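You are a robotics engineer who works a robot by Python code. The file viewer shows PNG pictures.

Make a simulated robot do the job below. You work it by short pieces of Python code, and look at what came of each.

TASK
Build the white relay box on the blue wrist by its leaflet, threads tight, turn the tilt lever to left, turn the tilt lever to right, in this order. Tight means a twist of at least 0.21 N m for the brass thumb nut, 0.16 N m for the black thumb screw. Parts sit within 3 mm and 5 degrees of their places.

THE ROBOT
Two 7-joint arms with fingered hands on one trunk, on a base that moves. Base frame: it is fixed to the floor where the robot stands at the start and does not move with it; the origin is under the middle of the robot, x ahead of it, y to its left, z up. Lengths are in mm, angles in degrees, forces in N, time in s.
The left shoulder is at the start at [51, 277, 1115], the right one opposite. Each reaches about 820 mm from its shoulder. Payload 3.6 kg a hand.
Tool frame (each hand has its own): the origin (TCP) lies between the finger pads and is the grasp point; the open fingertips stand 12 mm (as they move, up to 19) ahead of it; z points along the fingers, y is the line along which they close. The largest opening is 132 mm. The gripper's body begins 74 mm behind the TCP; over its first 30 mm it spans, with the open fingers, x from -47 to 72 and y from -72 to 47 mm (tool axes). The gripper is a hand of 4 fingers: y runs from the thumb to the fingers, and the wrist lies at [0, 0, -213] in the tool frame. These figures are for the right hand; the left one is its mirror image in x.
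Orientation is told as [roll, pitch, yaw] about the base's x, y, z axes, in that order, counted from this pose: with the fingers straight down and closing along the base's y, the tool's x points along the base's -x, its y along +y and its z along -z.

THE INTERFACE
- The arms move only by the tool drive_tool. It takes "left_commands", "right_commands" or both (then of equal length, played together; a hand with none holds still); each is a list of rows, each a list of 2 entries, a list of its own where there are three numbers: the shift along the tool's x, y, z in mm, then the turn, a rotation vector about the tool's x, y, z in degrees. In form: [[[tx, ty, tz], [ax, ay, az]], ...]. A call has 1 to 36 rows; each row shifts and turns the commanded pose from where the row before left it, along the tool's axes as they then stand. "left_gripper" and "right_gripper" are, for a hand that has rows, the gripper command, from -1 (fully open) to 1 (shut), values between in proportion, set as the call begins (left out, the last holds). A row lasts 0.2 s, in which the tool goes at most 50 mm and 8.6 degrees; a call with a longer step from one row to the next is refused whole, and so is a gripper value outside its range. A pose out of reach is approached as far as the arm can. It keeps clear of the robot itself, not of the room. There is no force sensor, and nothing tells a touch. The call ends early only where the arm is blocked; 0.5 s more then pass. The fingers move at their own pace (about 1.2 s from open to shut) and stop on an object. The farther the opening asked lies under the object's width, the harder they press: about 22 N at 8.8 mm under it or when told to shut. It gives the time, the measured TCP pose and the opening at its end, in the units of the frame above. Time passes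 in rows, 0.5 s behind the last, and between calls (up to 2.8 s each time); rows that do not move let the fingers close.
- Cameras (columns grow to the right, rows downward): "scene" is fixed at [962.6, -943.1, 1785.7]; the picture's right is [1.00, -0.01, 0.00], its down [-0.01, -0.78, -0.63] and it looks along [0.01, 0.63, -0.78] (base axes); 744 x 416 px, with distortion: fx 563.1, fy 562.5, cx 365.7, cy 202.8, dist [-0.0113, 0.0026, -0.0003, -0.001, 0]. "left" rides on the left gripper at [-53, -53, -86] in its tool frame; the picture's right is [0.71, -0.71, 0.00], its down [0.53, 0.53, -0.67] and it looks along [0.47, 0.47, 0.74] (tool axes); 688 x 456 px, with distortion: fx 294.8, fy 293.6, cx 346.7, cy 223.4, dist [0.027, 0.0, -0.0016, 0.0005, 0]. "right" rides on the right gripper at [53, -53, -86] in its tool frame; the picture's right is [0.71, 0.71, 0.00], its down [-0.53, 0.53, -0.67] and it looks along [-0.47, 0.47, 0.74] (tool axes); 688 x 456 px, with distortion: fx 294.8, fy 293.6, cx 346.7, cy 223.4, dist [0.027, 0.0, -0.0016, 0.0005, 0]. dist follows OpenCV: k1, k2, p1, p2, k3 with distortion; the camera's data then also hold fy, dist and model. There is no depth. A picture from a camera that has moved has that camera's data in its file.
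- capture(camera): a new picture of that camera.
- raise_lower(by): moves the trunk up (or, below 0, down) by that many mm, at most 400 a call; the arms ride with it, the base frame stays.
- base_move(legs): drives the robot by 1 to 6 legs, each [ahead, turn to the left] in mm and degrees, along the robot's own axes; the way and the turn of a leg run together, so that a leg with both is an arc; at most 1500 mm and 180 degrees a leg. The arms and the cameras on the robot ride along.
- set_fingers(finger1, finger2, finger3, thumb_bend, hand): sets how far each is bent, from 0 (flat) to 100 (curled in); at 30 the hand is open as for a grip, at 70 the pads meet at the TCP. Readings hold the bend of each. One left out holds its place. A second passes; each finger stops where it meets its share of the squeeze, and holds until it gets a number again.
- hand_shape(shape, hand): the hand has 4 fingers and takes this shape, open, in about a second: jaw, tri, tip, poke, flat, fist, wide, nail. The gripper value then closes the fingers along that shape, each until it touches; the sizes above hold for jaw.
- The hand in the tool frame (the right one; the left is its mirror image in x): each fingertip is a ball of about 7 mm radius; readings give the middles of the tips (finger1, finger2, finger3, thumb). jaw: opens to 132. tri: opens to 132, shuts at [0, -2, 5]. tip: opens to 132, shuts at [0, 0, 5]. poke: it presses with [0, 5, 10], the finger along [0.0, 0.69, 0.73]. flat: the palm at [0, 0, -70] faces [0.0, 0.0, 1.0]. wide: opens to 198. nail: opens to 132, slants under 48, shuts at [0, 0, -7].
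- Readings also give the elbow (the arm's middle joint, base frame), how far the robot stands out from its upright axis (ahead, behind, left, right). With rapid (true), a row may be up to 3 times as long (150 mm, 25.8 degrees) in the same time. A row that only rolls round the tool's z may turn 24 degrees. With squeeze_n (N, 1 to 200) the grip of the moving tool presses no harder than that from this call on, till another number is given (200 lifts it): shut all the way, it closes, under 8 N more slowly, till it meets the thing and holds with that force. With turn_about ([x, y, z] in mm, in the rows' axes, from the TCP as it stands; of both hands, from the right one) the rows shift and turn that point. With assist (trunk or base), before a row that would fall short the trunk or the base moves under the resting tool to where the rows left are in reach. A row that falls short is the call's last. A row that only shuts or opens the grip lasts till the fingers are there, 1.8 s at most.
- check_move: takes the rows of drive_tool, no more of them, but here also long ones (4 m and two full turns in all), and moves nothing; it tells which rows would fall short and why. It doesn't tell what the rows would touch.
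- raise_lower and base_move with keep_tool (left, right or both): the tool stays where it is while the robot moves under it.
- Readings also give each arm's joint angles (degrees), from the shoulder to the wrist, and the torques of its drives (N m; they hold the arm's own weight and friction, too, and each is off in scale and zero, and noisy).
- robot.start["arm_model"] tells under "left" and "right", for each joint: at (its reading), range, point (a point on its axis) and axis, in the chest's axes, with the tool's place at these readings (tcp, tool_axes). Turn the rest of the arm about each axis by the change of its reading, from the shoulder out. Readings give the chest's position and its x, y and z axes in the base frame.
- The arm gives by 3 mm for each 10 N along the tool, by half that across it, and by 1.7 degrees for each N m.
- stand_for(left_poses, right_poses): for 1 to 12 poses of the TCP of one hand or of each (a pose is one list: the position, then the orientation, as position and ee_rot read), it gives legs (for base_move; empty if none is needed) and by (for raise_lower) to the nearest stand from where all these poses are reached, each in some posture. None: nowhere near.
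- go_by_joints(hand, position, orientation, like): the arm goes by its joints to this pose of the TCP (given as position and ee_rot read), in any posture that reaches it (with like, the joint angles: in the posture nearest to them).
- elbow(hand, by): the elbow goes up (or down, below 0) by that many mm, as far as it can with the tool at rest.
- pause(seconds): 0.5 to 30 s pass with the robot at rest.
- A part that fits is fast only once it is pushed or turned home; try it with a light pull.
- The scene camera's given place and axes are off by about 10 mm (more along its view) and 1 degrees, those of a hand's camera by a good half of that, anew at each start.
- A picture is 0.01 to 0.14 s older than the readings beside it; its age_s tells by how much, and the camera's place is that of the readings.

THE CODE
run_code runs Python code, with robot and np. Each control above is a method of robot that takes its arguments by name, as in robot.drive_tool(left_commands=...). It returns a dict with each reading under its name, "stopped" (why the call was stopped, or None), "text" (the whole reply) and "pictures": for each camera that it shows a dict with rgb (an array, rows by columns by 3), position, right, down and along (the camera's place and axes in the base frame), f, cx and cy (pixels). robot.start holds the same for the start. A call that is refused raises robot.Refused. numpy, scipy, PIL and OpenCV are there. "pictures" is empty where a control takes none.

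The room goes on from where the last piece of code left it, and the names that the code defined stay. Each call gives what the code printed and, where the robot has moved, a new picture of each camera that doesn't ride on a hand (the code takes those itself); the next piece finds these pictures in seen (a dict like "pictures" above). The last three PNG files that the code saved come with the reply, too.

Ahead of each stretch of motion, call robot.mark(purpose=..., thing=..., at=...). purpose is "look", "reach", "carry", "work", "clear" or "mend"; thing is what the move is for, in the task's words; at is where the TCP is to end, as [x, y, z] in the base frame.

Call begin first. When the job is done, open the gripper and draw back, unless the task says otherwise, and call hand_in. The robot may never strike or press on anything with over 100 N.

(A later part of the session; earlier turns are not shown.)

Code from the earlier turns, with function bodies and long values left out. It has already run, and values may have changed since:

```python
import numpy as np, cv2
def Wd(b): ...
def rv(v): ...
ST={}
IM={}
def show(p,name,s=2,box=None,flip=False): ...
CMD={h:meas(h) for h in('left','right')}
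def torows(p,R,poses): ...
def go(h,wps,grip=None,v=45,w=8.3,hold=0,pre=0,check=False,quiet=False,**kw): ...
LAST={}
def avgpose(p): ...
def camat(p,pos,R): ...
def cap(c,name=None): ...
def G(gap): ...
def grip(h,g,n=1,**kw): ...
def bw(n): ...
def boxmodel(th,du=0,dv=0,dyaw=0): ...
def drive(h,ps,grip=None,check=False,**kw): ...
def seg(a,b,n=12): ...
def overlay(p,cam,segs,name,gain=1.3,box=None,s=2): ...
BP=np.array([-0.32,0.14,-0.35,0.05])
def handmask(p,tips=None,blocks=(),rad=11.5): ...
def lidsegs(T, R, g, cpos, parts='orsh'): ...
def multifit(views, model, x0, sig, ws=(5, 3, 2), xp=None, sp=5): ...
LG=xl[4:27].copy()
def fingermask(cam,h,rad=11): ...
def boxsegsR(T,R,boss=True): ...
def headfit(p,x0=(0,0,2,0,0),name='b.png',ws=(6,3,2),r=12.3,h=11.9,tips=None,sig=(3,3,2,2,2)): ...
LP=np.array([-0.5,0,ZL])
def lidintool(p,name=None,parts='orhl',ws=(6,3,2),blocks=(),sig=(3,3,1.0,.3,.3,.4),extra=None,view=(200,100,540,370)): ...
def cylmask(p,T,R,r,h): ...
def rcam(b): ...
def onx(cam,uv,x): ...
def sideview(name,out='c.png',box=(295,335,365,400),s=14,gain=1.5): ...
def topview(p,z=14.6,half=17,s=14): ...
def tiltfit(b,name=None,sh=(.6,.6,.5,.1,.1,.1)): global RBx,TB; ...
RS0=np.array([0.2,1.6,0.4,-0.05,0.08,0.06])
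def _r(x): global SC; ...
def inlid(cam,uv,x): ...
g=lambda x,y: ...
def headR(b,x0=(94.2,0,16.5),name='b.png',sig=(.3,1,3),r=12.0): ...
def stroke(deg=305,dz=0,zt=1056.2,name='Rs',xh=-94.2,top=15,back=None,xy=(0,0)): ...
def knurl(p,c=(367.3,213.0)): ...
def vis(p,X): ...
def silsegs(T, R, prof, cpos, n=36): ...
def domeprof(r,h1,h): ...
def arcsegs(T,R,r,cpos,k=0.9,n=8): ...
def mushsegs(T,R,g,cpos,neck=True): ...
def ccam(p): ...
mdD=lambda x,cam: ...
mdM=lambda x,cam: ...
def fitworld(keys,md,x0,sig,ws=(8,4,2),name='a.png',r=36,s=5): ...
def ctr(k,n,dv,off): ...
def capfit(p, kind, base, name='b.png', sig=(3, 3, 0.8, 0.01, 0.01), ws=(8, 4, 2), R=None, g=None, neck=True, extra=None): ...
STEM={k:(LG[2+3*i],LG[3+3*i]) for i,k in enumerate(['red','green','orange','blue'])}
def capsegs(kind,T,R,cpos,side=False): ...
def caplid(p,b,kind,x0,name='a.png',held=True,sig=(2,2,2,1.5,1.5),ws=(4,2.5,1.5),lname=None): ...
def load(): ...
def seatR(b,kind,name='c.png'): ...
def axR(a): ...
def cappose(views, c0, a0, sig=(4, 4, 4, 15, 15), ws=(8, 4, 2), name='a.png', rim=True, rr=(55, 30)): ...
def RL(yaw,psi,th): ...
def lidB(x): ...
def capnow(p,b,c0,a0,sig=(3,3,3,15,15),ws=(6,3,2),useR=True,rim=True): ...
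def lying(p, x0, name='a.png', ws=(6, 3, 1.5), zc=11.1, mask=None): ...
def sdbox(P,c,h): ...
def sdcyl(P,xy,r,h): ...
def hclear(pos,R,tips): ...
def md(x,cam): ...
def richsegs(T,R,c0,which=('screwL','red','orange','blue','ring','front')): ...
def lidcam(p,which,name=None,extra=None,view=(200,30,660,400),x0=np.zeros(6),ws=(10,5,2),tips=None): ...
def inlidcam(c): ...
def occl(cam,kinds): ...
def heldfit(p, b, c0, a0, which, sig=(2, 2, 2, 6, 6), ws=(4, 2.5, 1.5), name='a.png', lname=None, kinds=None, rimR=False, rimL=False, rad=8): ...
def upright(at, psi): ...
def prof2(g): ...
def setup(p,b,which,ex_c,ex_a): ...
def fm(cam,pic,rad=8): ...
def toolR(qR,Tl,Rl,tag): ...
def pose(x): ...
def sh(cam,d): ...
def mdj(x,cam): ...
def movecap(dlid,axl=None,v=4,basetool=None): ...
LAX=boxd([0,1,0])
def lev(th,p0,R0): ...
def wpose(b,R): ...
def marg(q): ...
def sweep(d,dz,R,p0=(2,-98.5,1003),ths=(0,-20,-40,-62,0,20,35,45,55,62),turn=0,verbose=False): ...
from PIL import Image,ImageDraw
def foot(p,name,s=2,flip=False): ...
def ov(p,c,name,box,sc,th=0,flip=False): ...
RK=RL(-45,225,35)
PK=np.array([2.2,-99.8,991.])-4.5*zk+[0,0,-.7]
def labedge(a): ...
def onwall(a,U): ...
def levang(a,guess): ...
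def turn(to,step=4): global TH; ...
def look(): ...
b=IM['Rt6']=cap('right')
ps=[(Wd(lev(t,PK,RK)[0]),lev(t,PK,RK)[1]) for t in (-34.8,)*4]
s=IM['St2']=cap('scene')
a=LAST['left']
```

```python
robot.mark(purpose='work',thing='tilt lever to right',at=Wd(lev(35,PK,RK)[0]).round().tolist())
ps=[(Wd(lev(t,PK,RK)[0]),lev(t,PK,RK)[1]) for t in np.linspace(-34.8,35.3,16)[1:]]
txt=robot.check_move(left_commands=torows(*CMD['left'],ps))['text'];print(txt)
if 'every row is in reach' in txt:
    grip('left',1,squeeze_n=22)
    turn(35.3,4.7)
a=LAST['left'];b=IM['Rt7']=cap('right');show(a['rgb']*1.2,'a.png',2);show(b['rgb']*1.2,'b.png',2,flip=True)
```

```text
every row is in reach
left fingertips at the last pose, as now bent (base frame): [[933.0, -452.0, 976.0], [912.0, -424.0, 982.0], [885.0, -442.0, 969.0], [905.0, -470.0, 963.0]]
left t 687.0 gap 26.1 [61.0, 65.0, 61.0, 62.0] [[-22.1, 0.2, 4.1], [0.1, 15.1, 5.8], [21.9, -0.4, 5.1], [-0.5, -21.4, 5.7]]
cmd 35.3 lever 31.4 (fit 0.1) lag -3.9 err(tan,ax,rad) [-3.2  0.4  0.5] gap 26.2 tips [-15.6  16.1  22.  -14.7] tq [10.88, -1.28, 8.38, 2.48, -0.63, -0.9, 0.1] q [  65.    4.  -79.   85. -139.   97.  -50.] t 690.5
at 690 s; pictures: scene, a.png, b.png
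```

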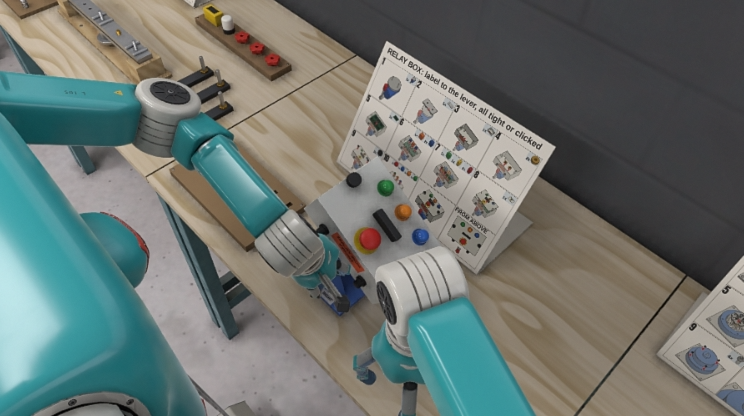

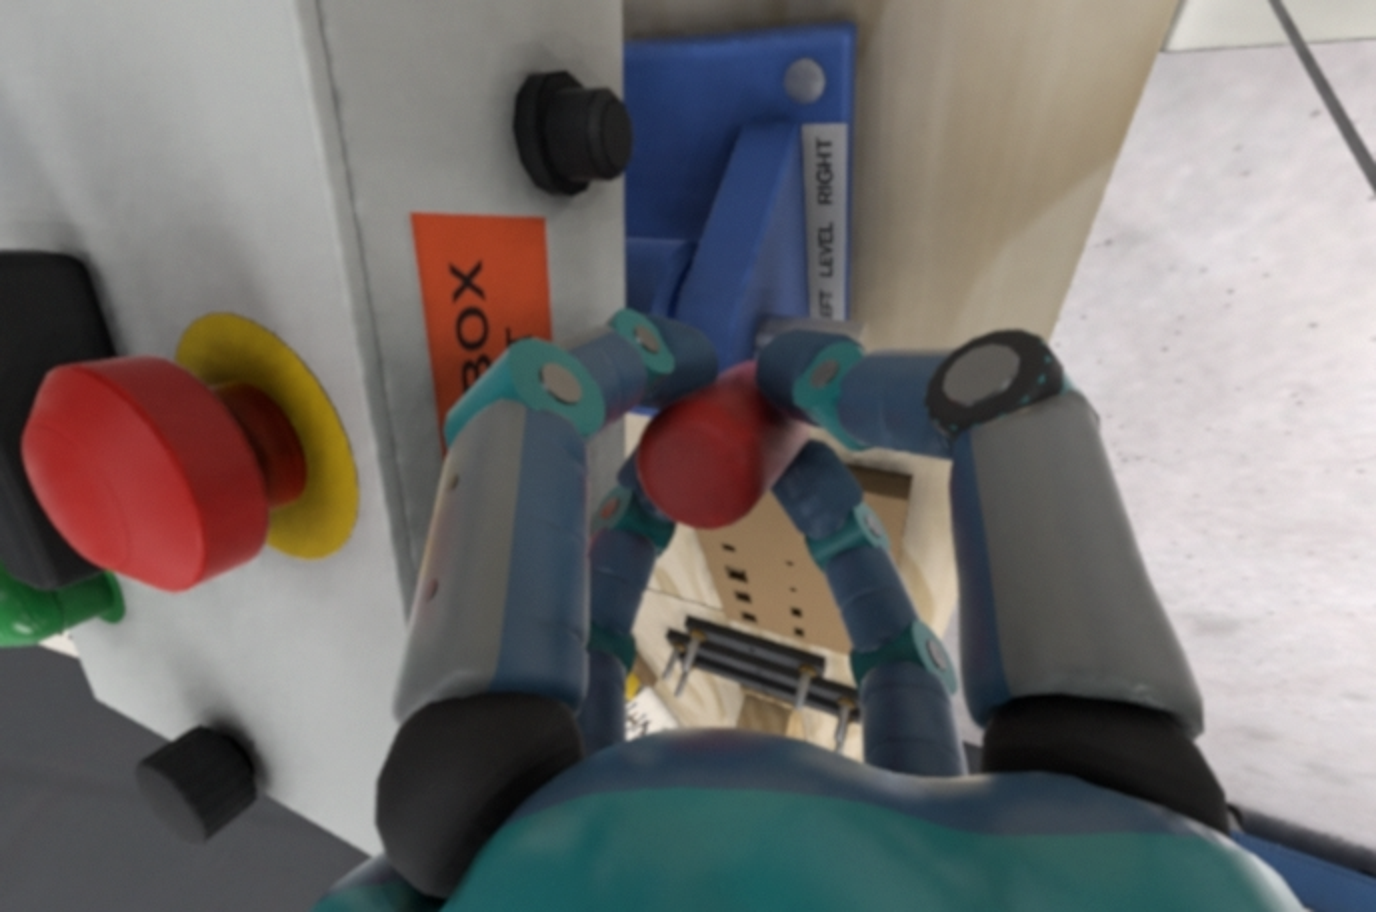

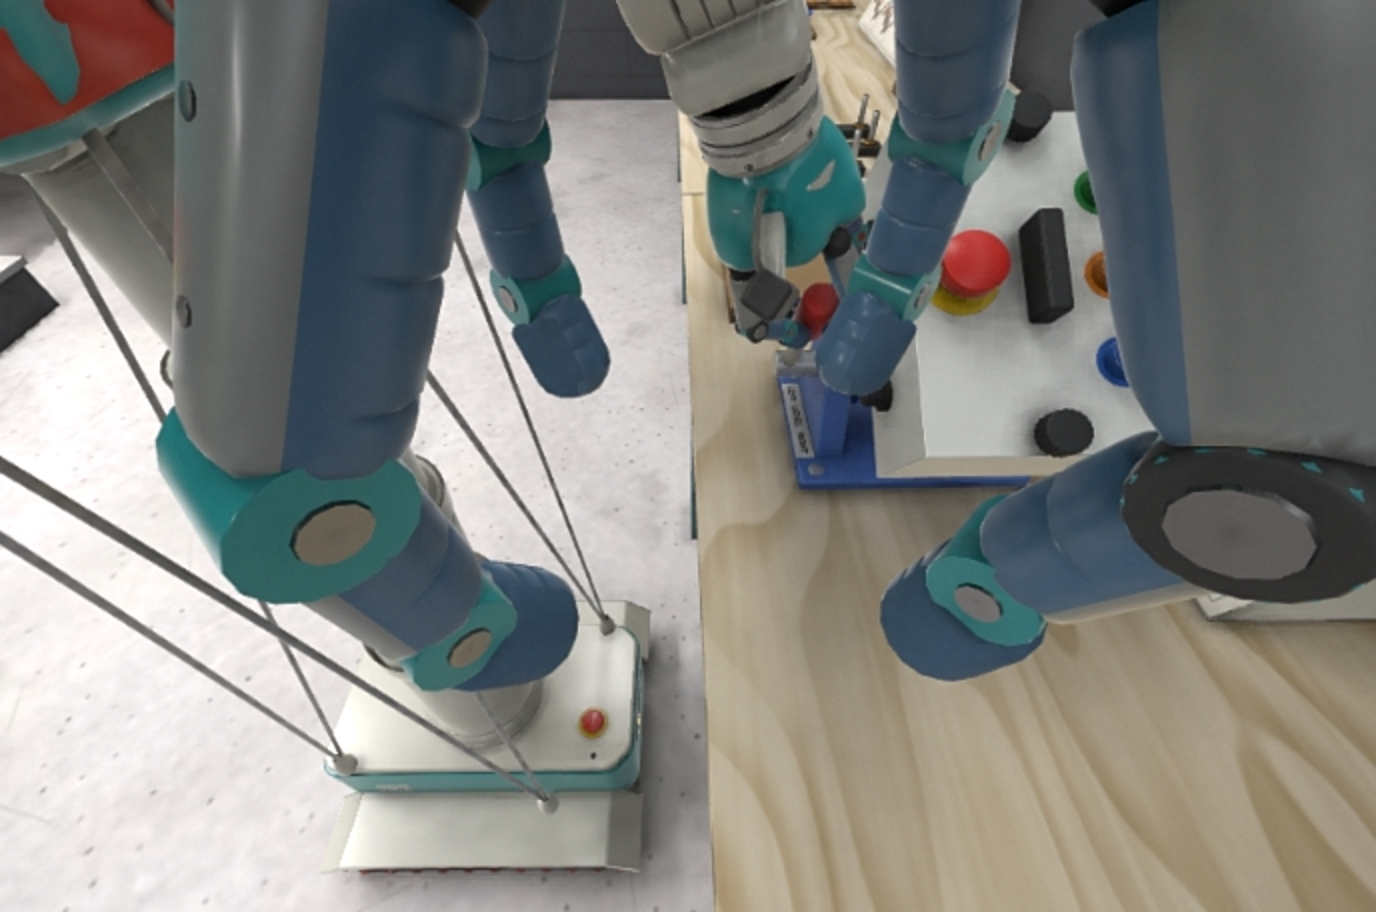

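```python
def tfit(b,g,name=None,box=(100,170,330,430),s=4):
    P=avgpose(b);cf=lambda x:camat(b,P[0]+x[:3],rv(np.radians(x[3:6]))@P[1]);mk=handmask(b)|fingermask(cf(np.zeros(7)),'left')
    def md(x,cam):
        T,R=boxmodel(x[6],*BP[1:]);return lidsegs(T+R@LP,R,LG,None,'orl')+boxsegsR(T,R,False)[1:]
    x=multifit([(b,cf,mk)],md,np.r_[RS0,g],[.6,.6,.5,.1,.1,.1,5],(6,3,1.5),sp=3);print('tilt %.2f'%x[6],'shift',x[:6].round(2))
    if name:overlay(b,cf(x),[seg(a,b_,9) for a,b_ in md(x,None)],name,gain=1.2,box=box,s=s);Image.open(name).rotate(180).save(name)
tfit(IM['Rt3'],0);tfit(IM['Rt4'],-18.7);tfit(IM['Rt5'],-34.4);tfit(IM['Rt6'],-34.6,'a.png');tfit(IM['Rt7'],31.4,'b.png')
```

```text
n [72] inl 72 rms 0.30
tilt 0.22 shift [ 0.02  1.55  0.35 -0.07  0.09  0.12]
n [66] inl 60 rms 0.44
tilt -19.17 shift [-0.18  1.66  0.34 -0.02  0.08  0.14]
n [17] inl 17 rms 0.32
tilt -34.29 shift [ 0.19  1.61  0.41 -0.05  0.09  0.06]
n [22] inl 22 rms 0.29
tilt -35.18 shift [ 0.38  1.63  0.29 -0.08  0.06  0.03]
n [55] inl 54 rms 0.37
tilt 32.15 shift [ 0.55  1.2   0.26 -0.1  -0.    0.07]
at 690 s; pictures: a.png, b.png
```

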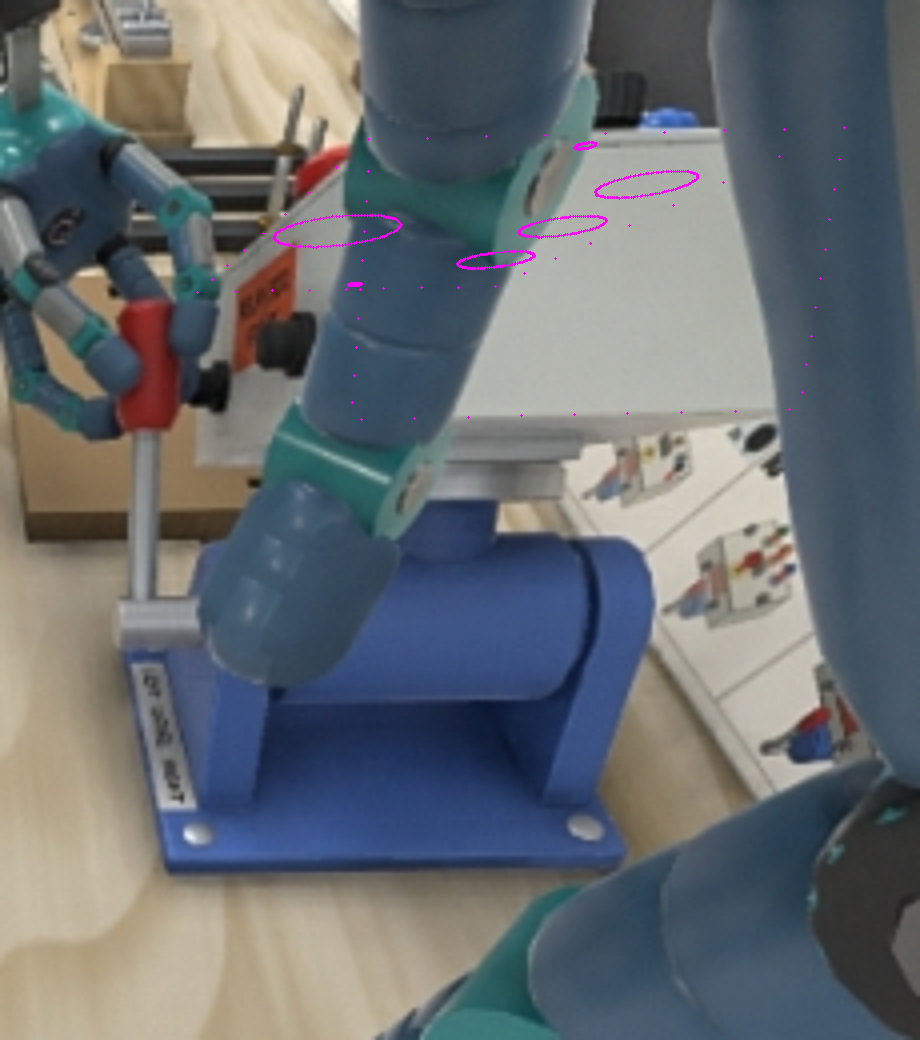

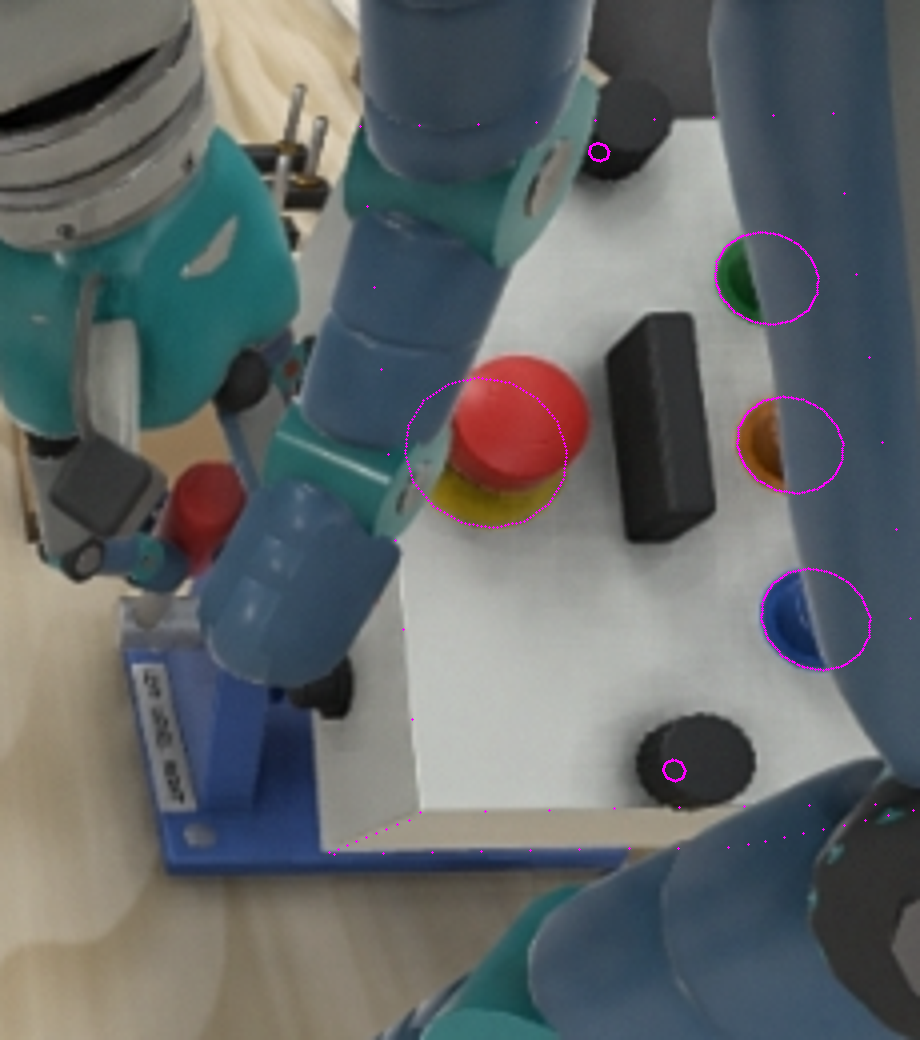

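```python
turn(39.5,2.2)
b=IM['Rt8']=cap('right');tfit(b,35,'b.png')
a=LAST['left'];show(a['rgb']*1.2,'a.png',2)
```

```text
cmd 39.5 lever 34.5 (fit 0.1) lag -5.0 err(tan,ax,rad) [-4.5  0.5 -0. ] gap 26.2 tips [-15.6  16.1  22.  -14.7] tq [10.75, -4.43, 7.92, 2.38, -0.53, -1.62, 0.07] q [  69.    1.  -83.   80. -135.   96.  -50.] t 691.3
n [51] inl 51 rms 0.36
tilt 34.88 shift [ 0.52  1.55  0.3  -0.07  0.03  0.04]
at 691 s; pictures: scene, b.png, a.png
```

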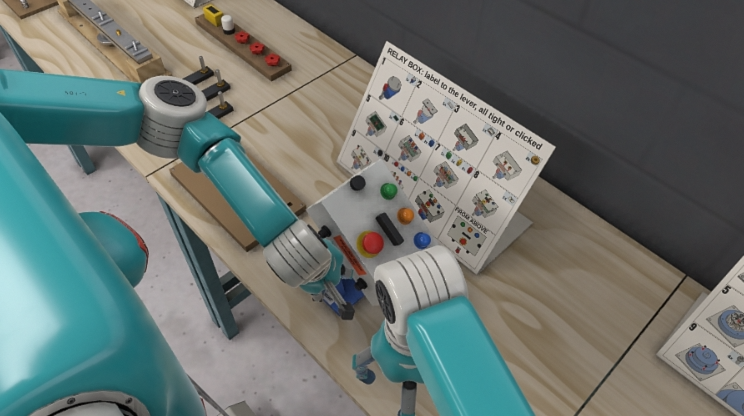

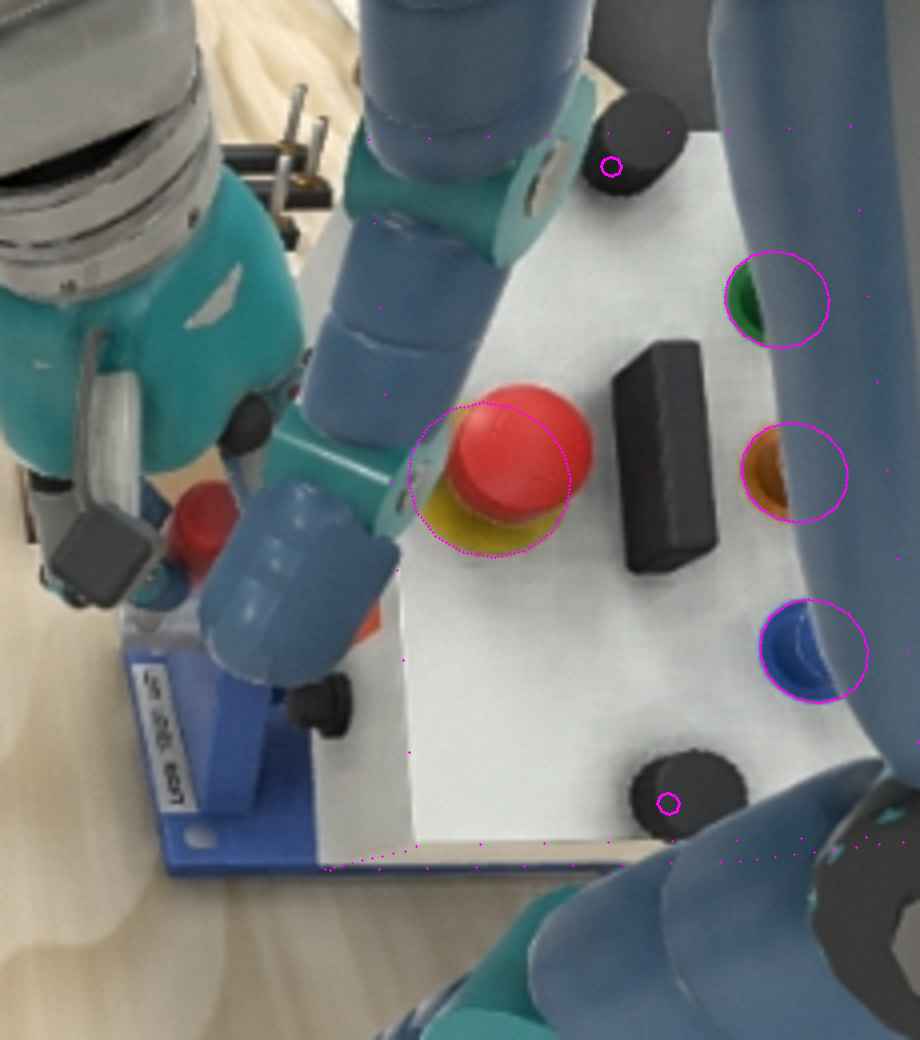

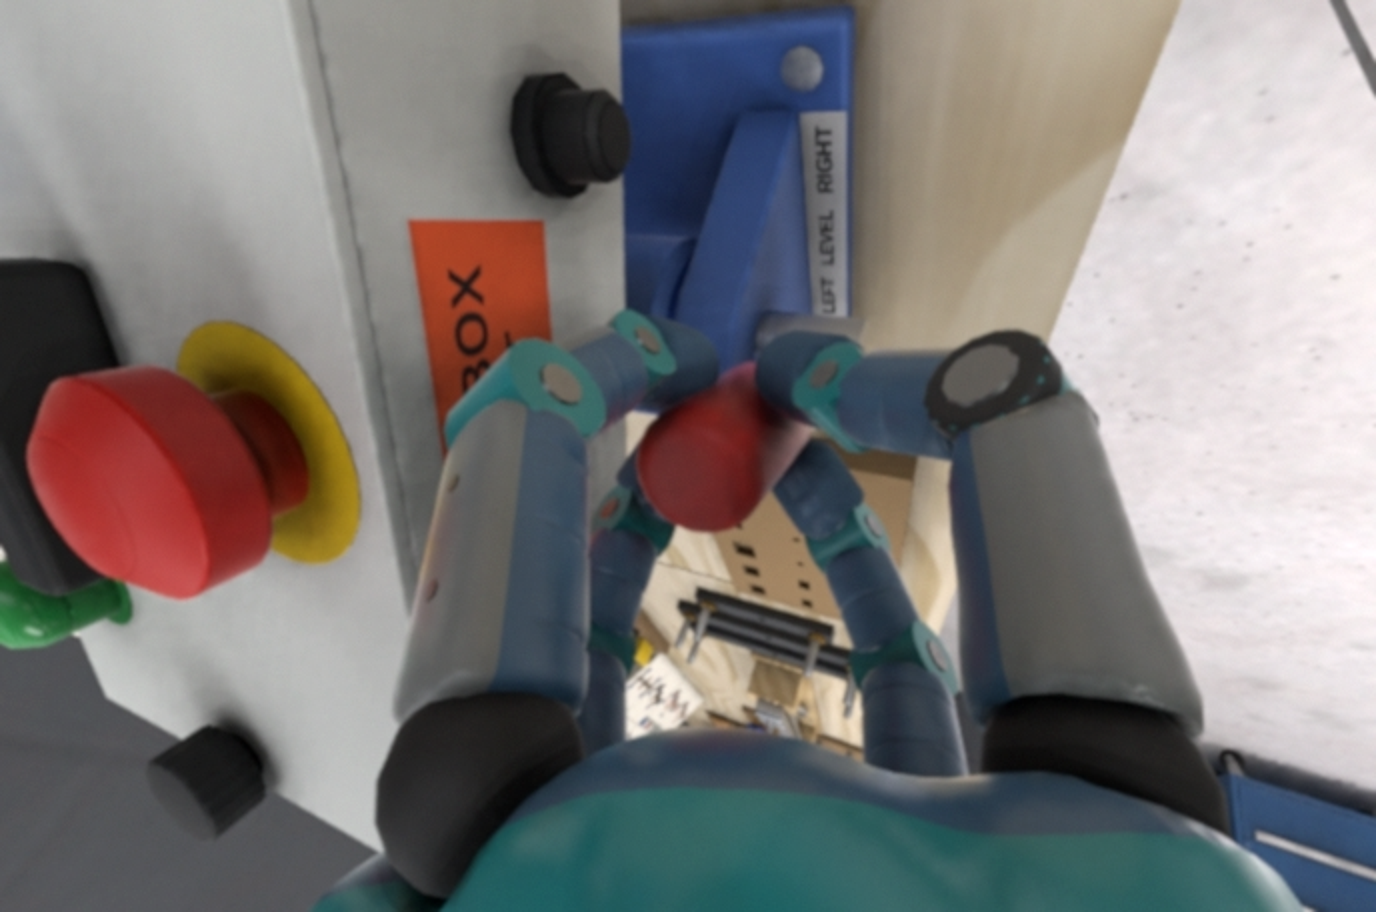

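```python
p1,R1=lev(35.3,PK,RK);kax=rv(np.radians(35)*LAX)@[0,0,1.]
pend=np.array([30,-215,1100.]);Rend=lev(22,PK,RK)[1]
robot.mark(purpose='clear',thing='tilt lever',at=Wd(pend).round().tolist())
wps=[(p1,R1,20),(p1,R1),(p1,R1),(p1+kax*36+[0,-1,0],R1,18),(p1+kax*58+[0,-10,0],R1,30),(pend,Rend,40)]
r=go('left',wps,check=True)
if 'every row is in reach' in r['text']:
    go('left',wps,grip=G(50))
    a=IM['Lfin']=LAST['left'];b=IM['Rfin']=cap('right');s=IM['Sfin']=cap('scene')
    tfit(b,35,'b.png');show(a['rgb']*1.2,'a.png',2);show(s,'c.png',6,(280,150,470,320))
```

```text
10 every row is in reach
left fingertips at the last pose, as now bent (base frame): [[817.0, -505.0, 1102.0], [804.0, -486.0, 1100.0], [782.0, -499.0, 1090.0], [801.0, -517.0, 1094.0]]
left joints allow a turn about the tool's z of: [170.0, -200.0]
left B [  29.22 -213.56 1102.72] yaw -52.1 err [-0.78  1.44  2.72] rot [-0.05 -0.44 -0.17] read [-0.8  1.   3.1] gap 50.4 q [  81.   17.  -80.  128. -123.   99.  -16.]
n [59] inl 59 rms 0.33
tilt 35.03 shift [ 0.2   1.26  0.27 -0.09  0.04  0.09]
at 694 s; pictures: scene, b.png, a.png, c.png
```

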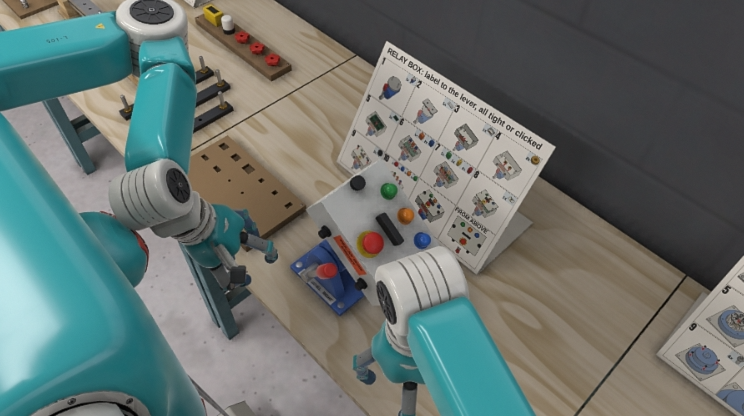

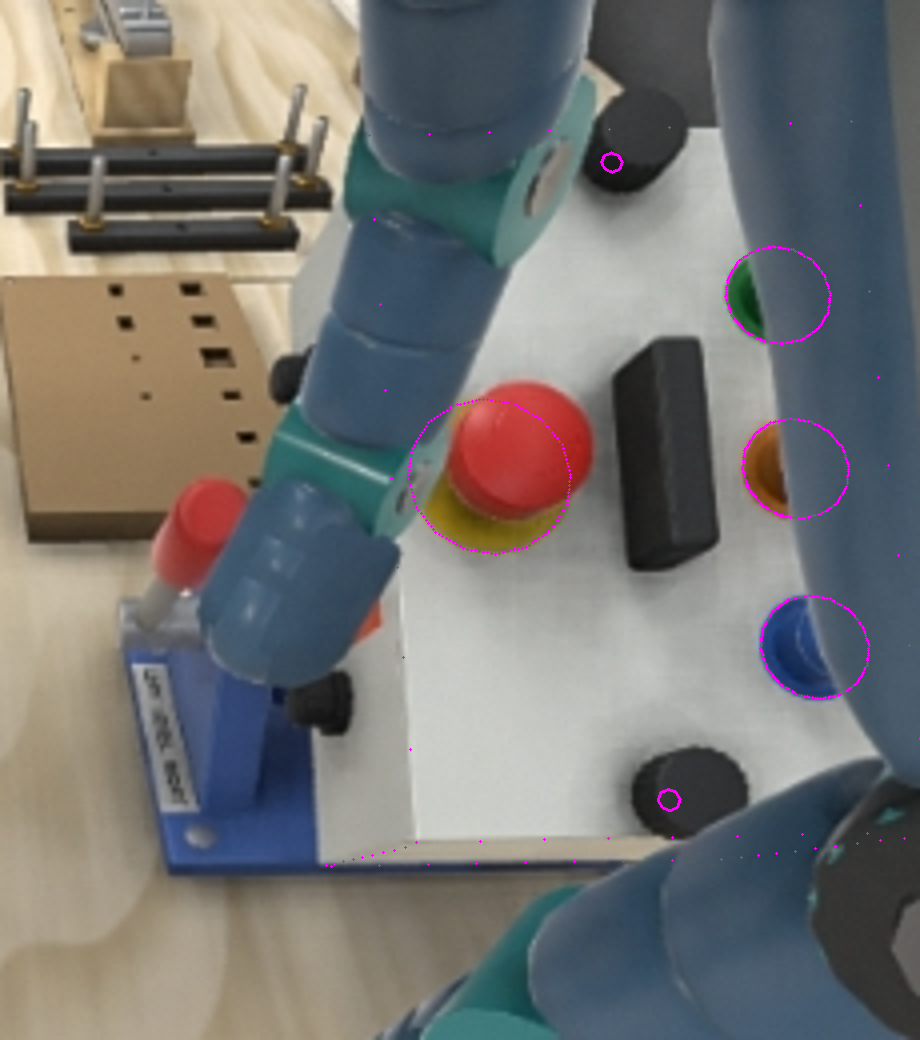

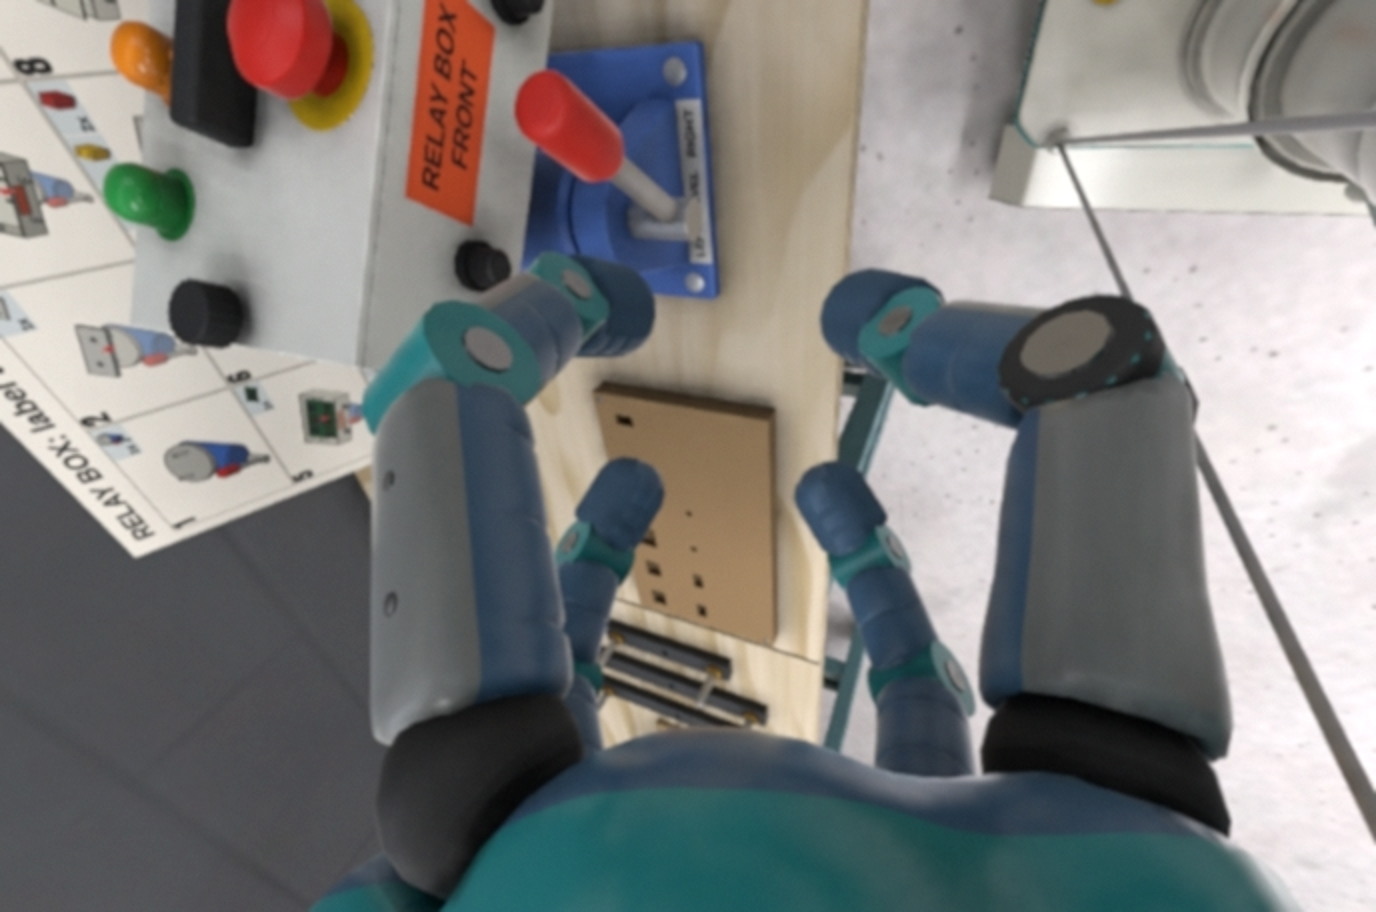

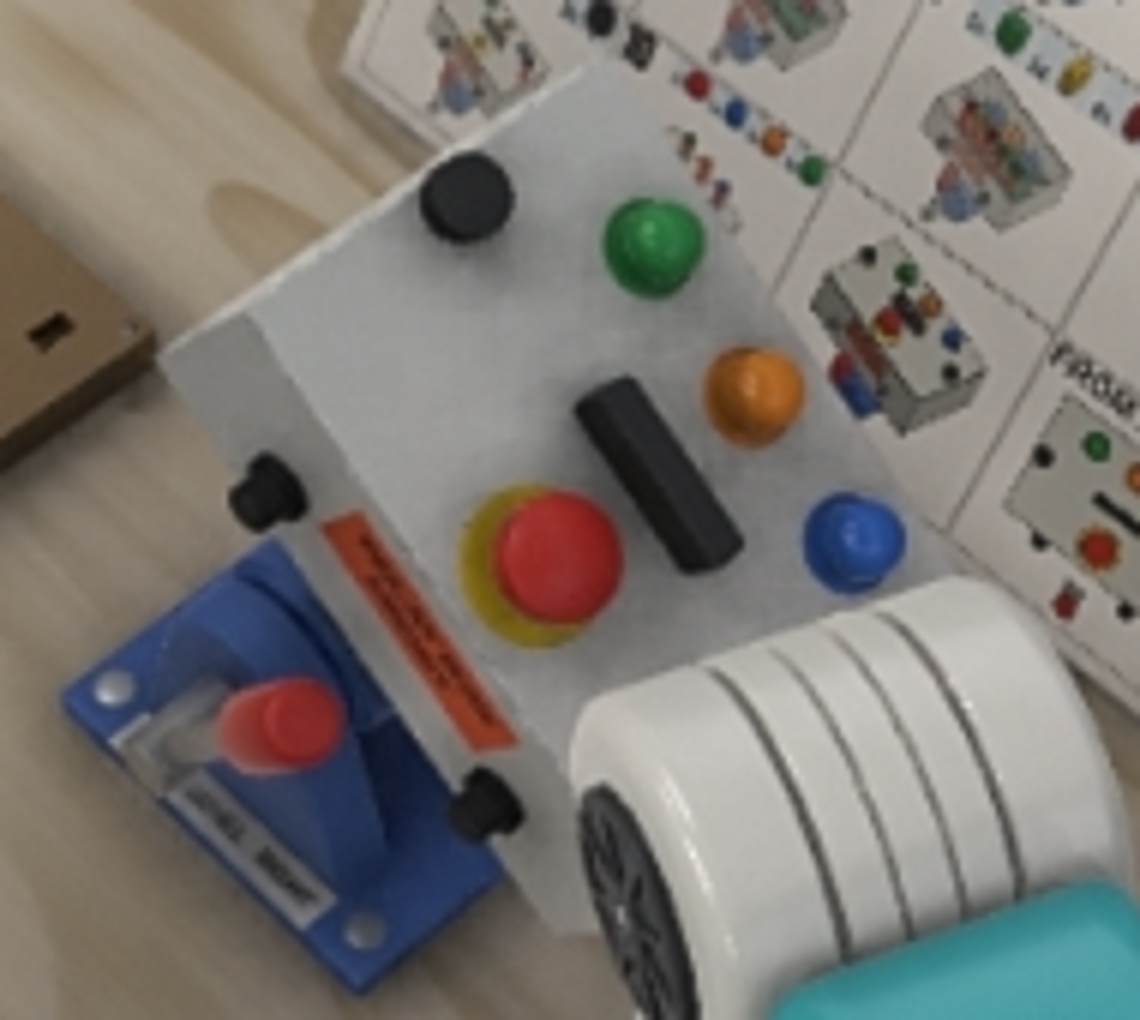

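```python
print(LG,LP)
show(a['rgb']*1.3,'a.png',8,(40,0,200,190),flip=False)
```

```text
[104.65  69.79   0.   -42.    23.   -52.    44.    14.8    0.    44.    14.8   52.    44.    14.8    6.5   11.     0.     0.3   58.73  13.36  17.79  94.27   2.98] [-0.5  0.   3.7]
at 694 s; pictures: a.png
```

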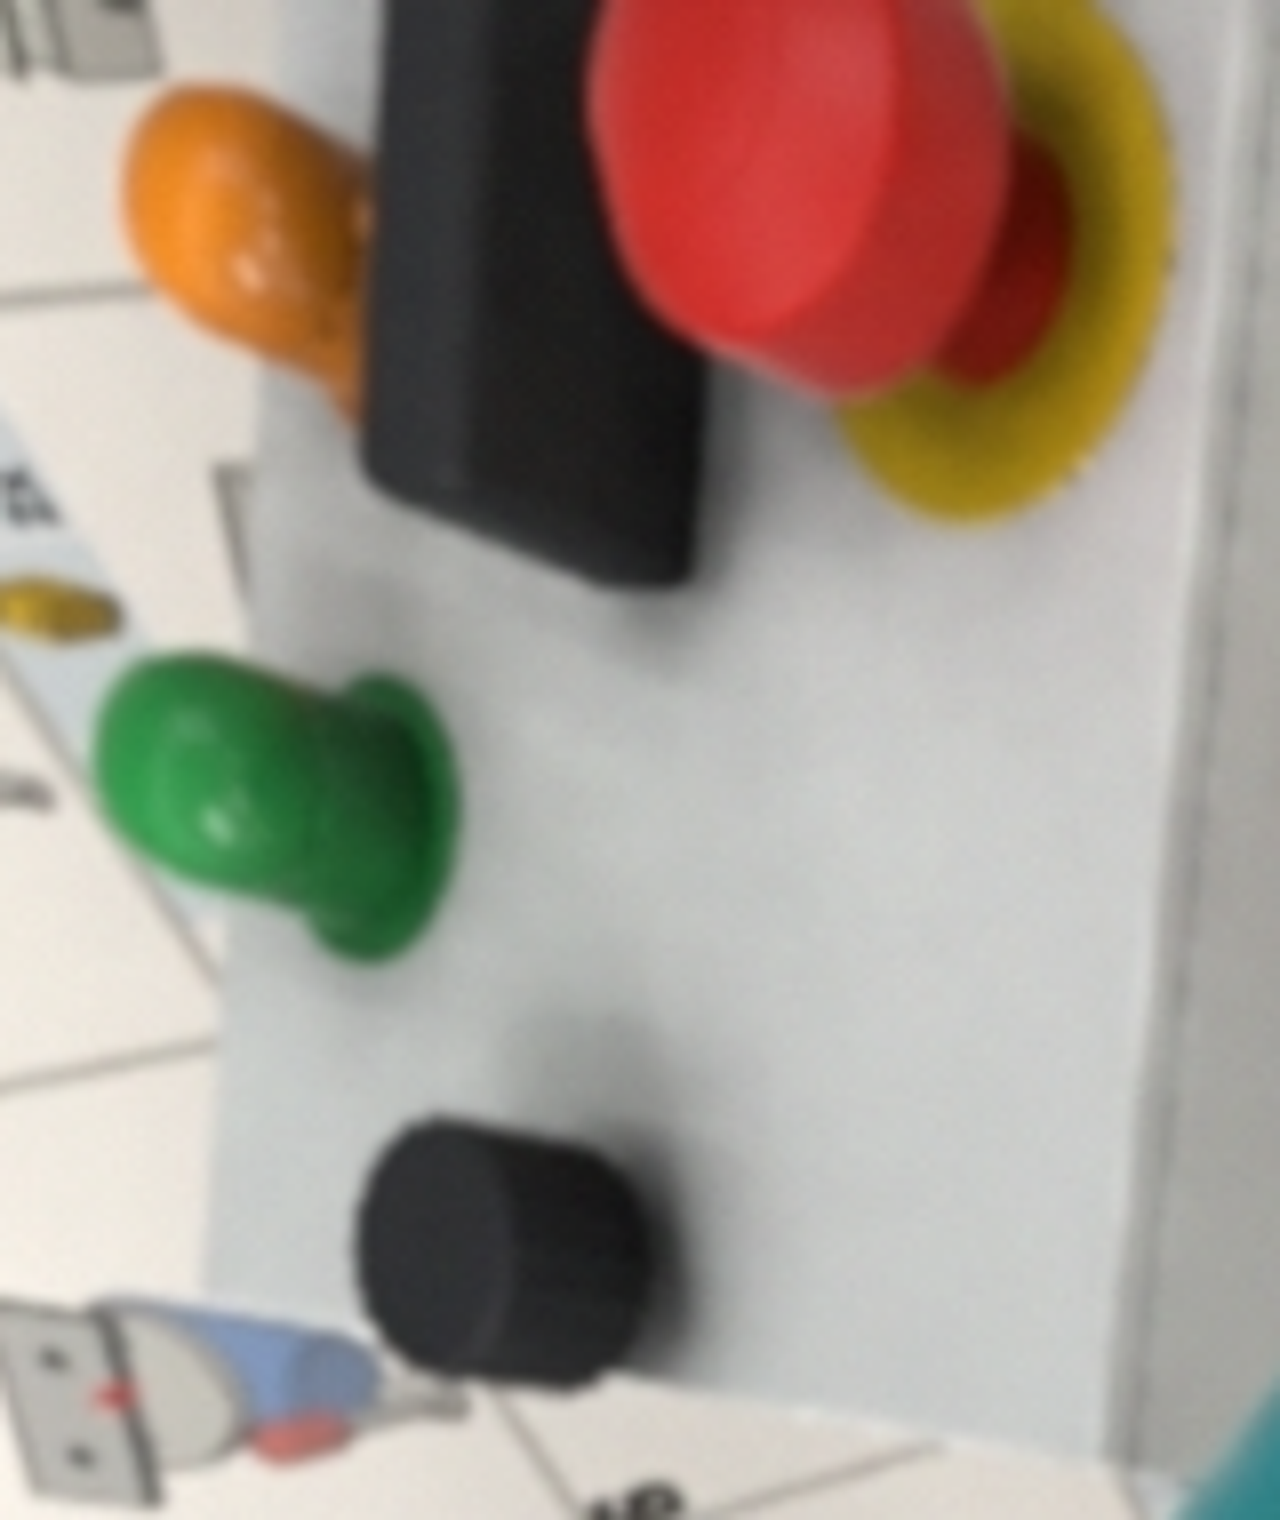

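```python
print(STEM)
BP[0]=35.0;TB,RBx=boxmodel(*BP)
P=avgpose(a);cf=lambda x:camat(a,P[0]+x[:3],rv(np.radians(x[3:6]))@P[1]);c00=np.array(ccam(a)['position'])
T=bw(LP)
hid=np.zeros((456,688),bool);hid[:75,:130]=True;hid[:,240:]=True;hid[150:,170:]=True;hid[78:120,:80]=True;hid[135:175,80:125]=True
md=lambda x,cam:lidsegs(T,RBx,LG,c00,'or')
x=multifit([(a,cf,hid)],md,np.zeros(6),[1.5,1.5,1.5,.3,.3,.3],(6,3,1.5),sp=2);print(x.round(2));cL=cf(x);cp=np.array(cL['position'])
allS=md(x,None)
for kind in STEM:
    if kind.startswith('b'):continue
    s_=np.array([*STEM[kind],0.]);m2=lambda y,cam:capsegs(kind,bw(LP+s_+y[:3]),RBx,cp,True)
    mk=np.zeros((456,688),bool)
    if kind[0] in 'go':mk[:,76:]=True
    mk[:3]=True
    y=multifit([(a,lambda y:cL,mk)],m2,[0,0,0.6],[.3,.3,5],(6,3,1.5),sp=1.5);print(kind,y.round(2));allS+=m2(np.array([0,0,.6]),None)
overlay(a,cL,[seg(p_,q_,4) for p_,q_ in allS],'a.png',gain=1.3,box=(40,0,200,190),s=7)
show(IM['Rg37']['rgb']*1.3,'b.png',10,(270,320,400,410),flip=True)
```

```text
{'red': (np.float64(0.0), np.float64(-42.0)), 'green': (np.float64(-52.0), np.float64(44.0)), 'orange': (np.float64(0.0), np.float64(44.0)), 'blue': (np.float64(52.0), np.float64(44.0))}
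n [84] inl 83 rms 0.23
[-0.69 -0.33  0.11  0.11  0.11 -0.08]
n [77] inl 75 rms 0.33
red [-0.22  0.1  -0.4 ]
n [45] inl 45 rms 0.42
green [ 0.01  0.03 -0.26]
n [39] inl 39 rms 0.29
orange [ 0.14 -0.02 -0.45]
at 694 s; pictures: a.png, b.png
```

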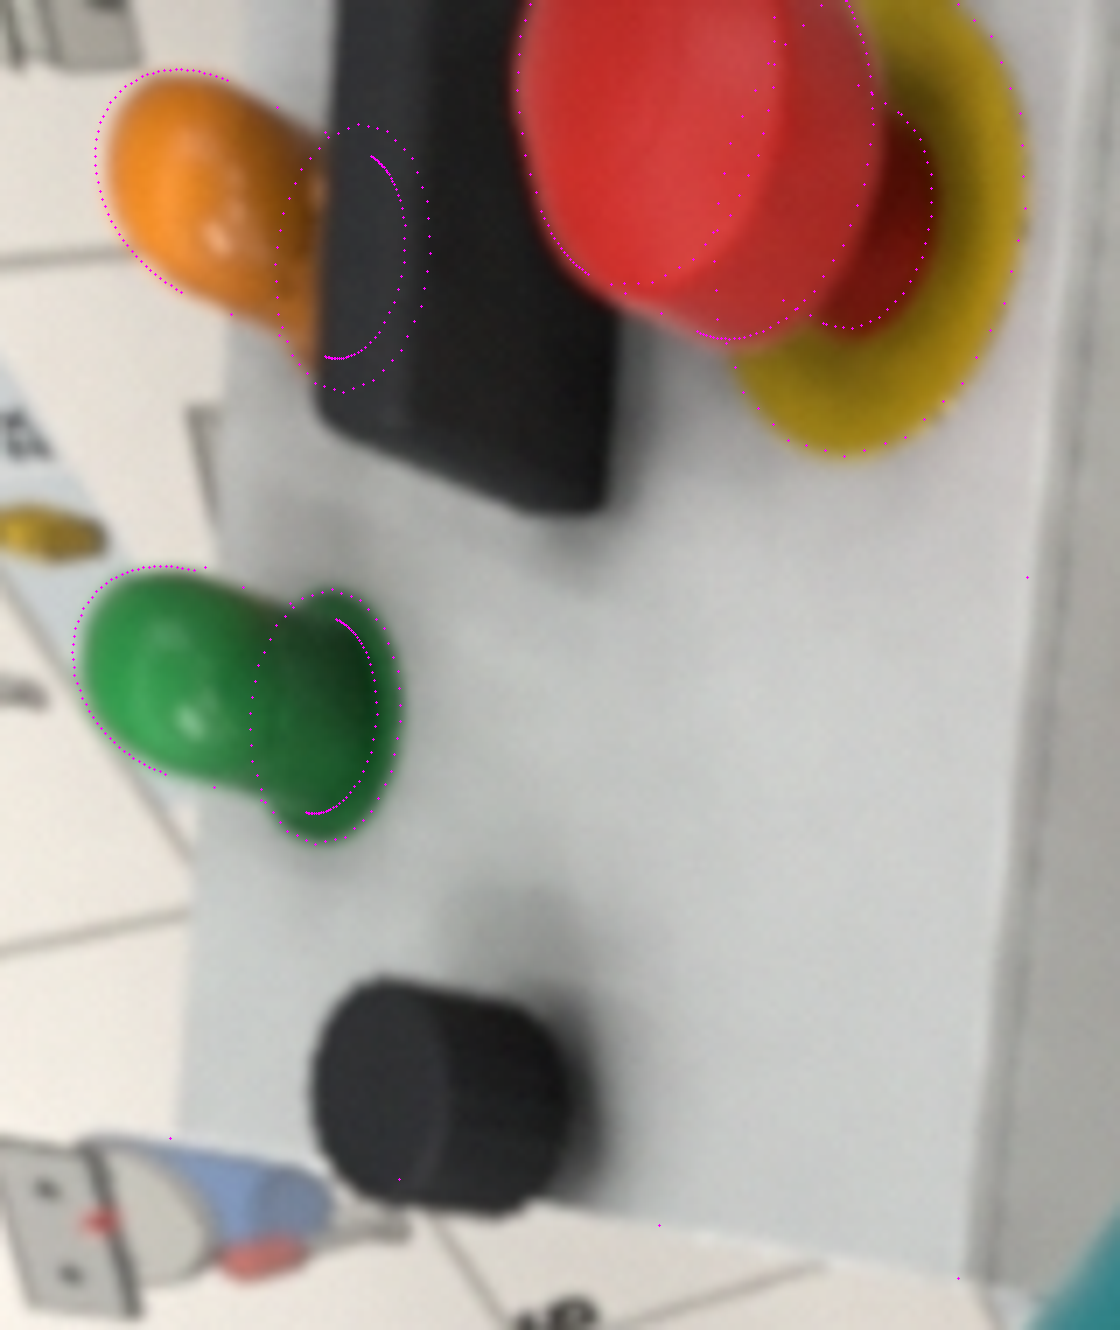

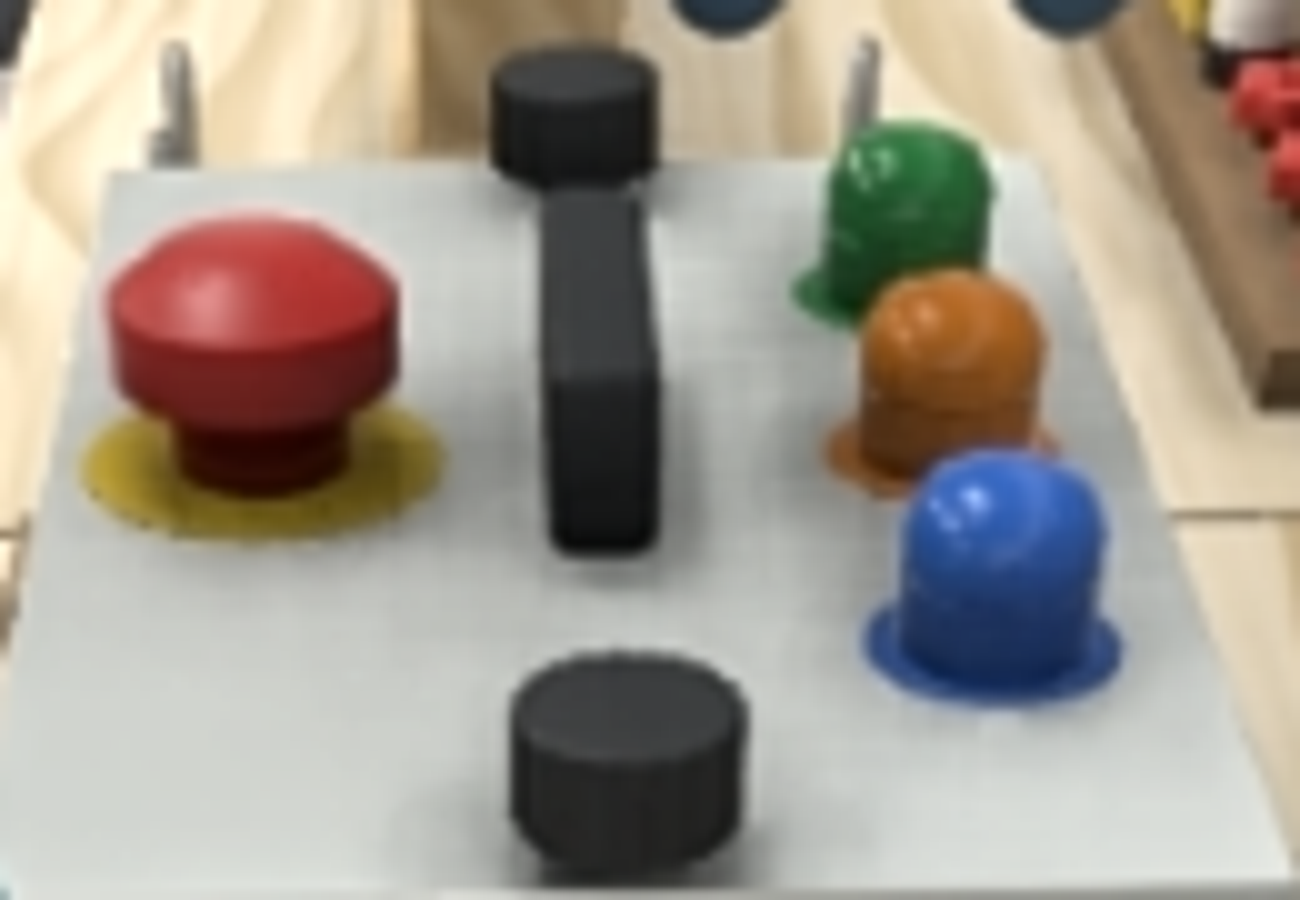

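Request:
hand_in()

```text
Handed in.
```

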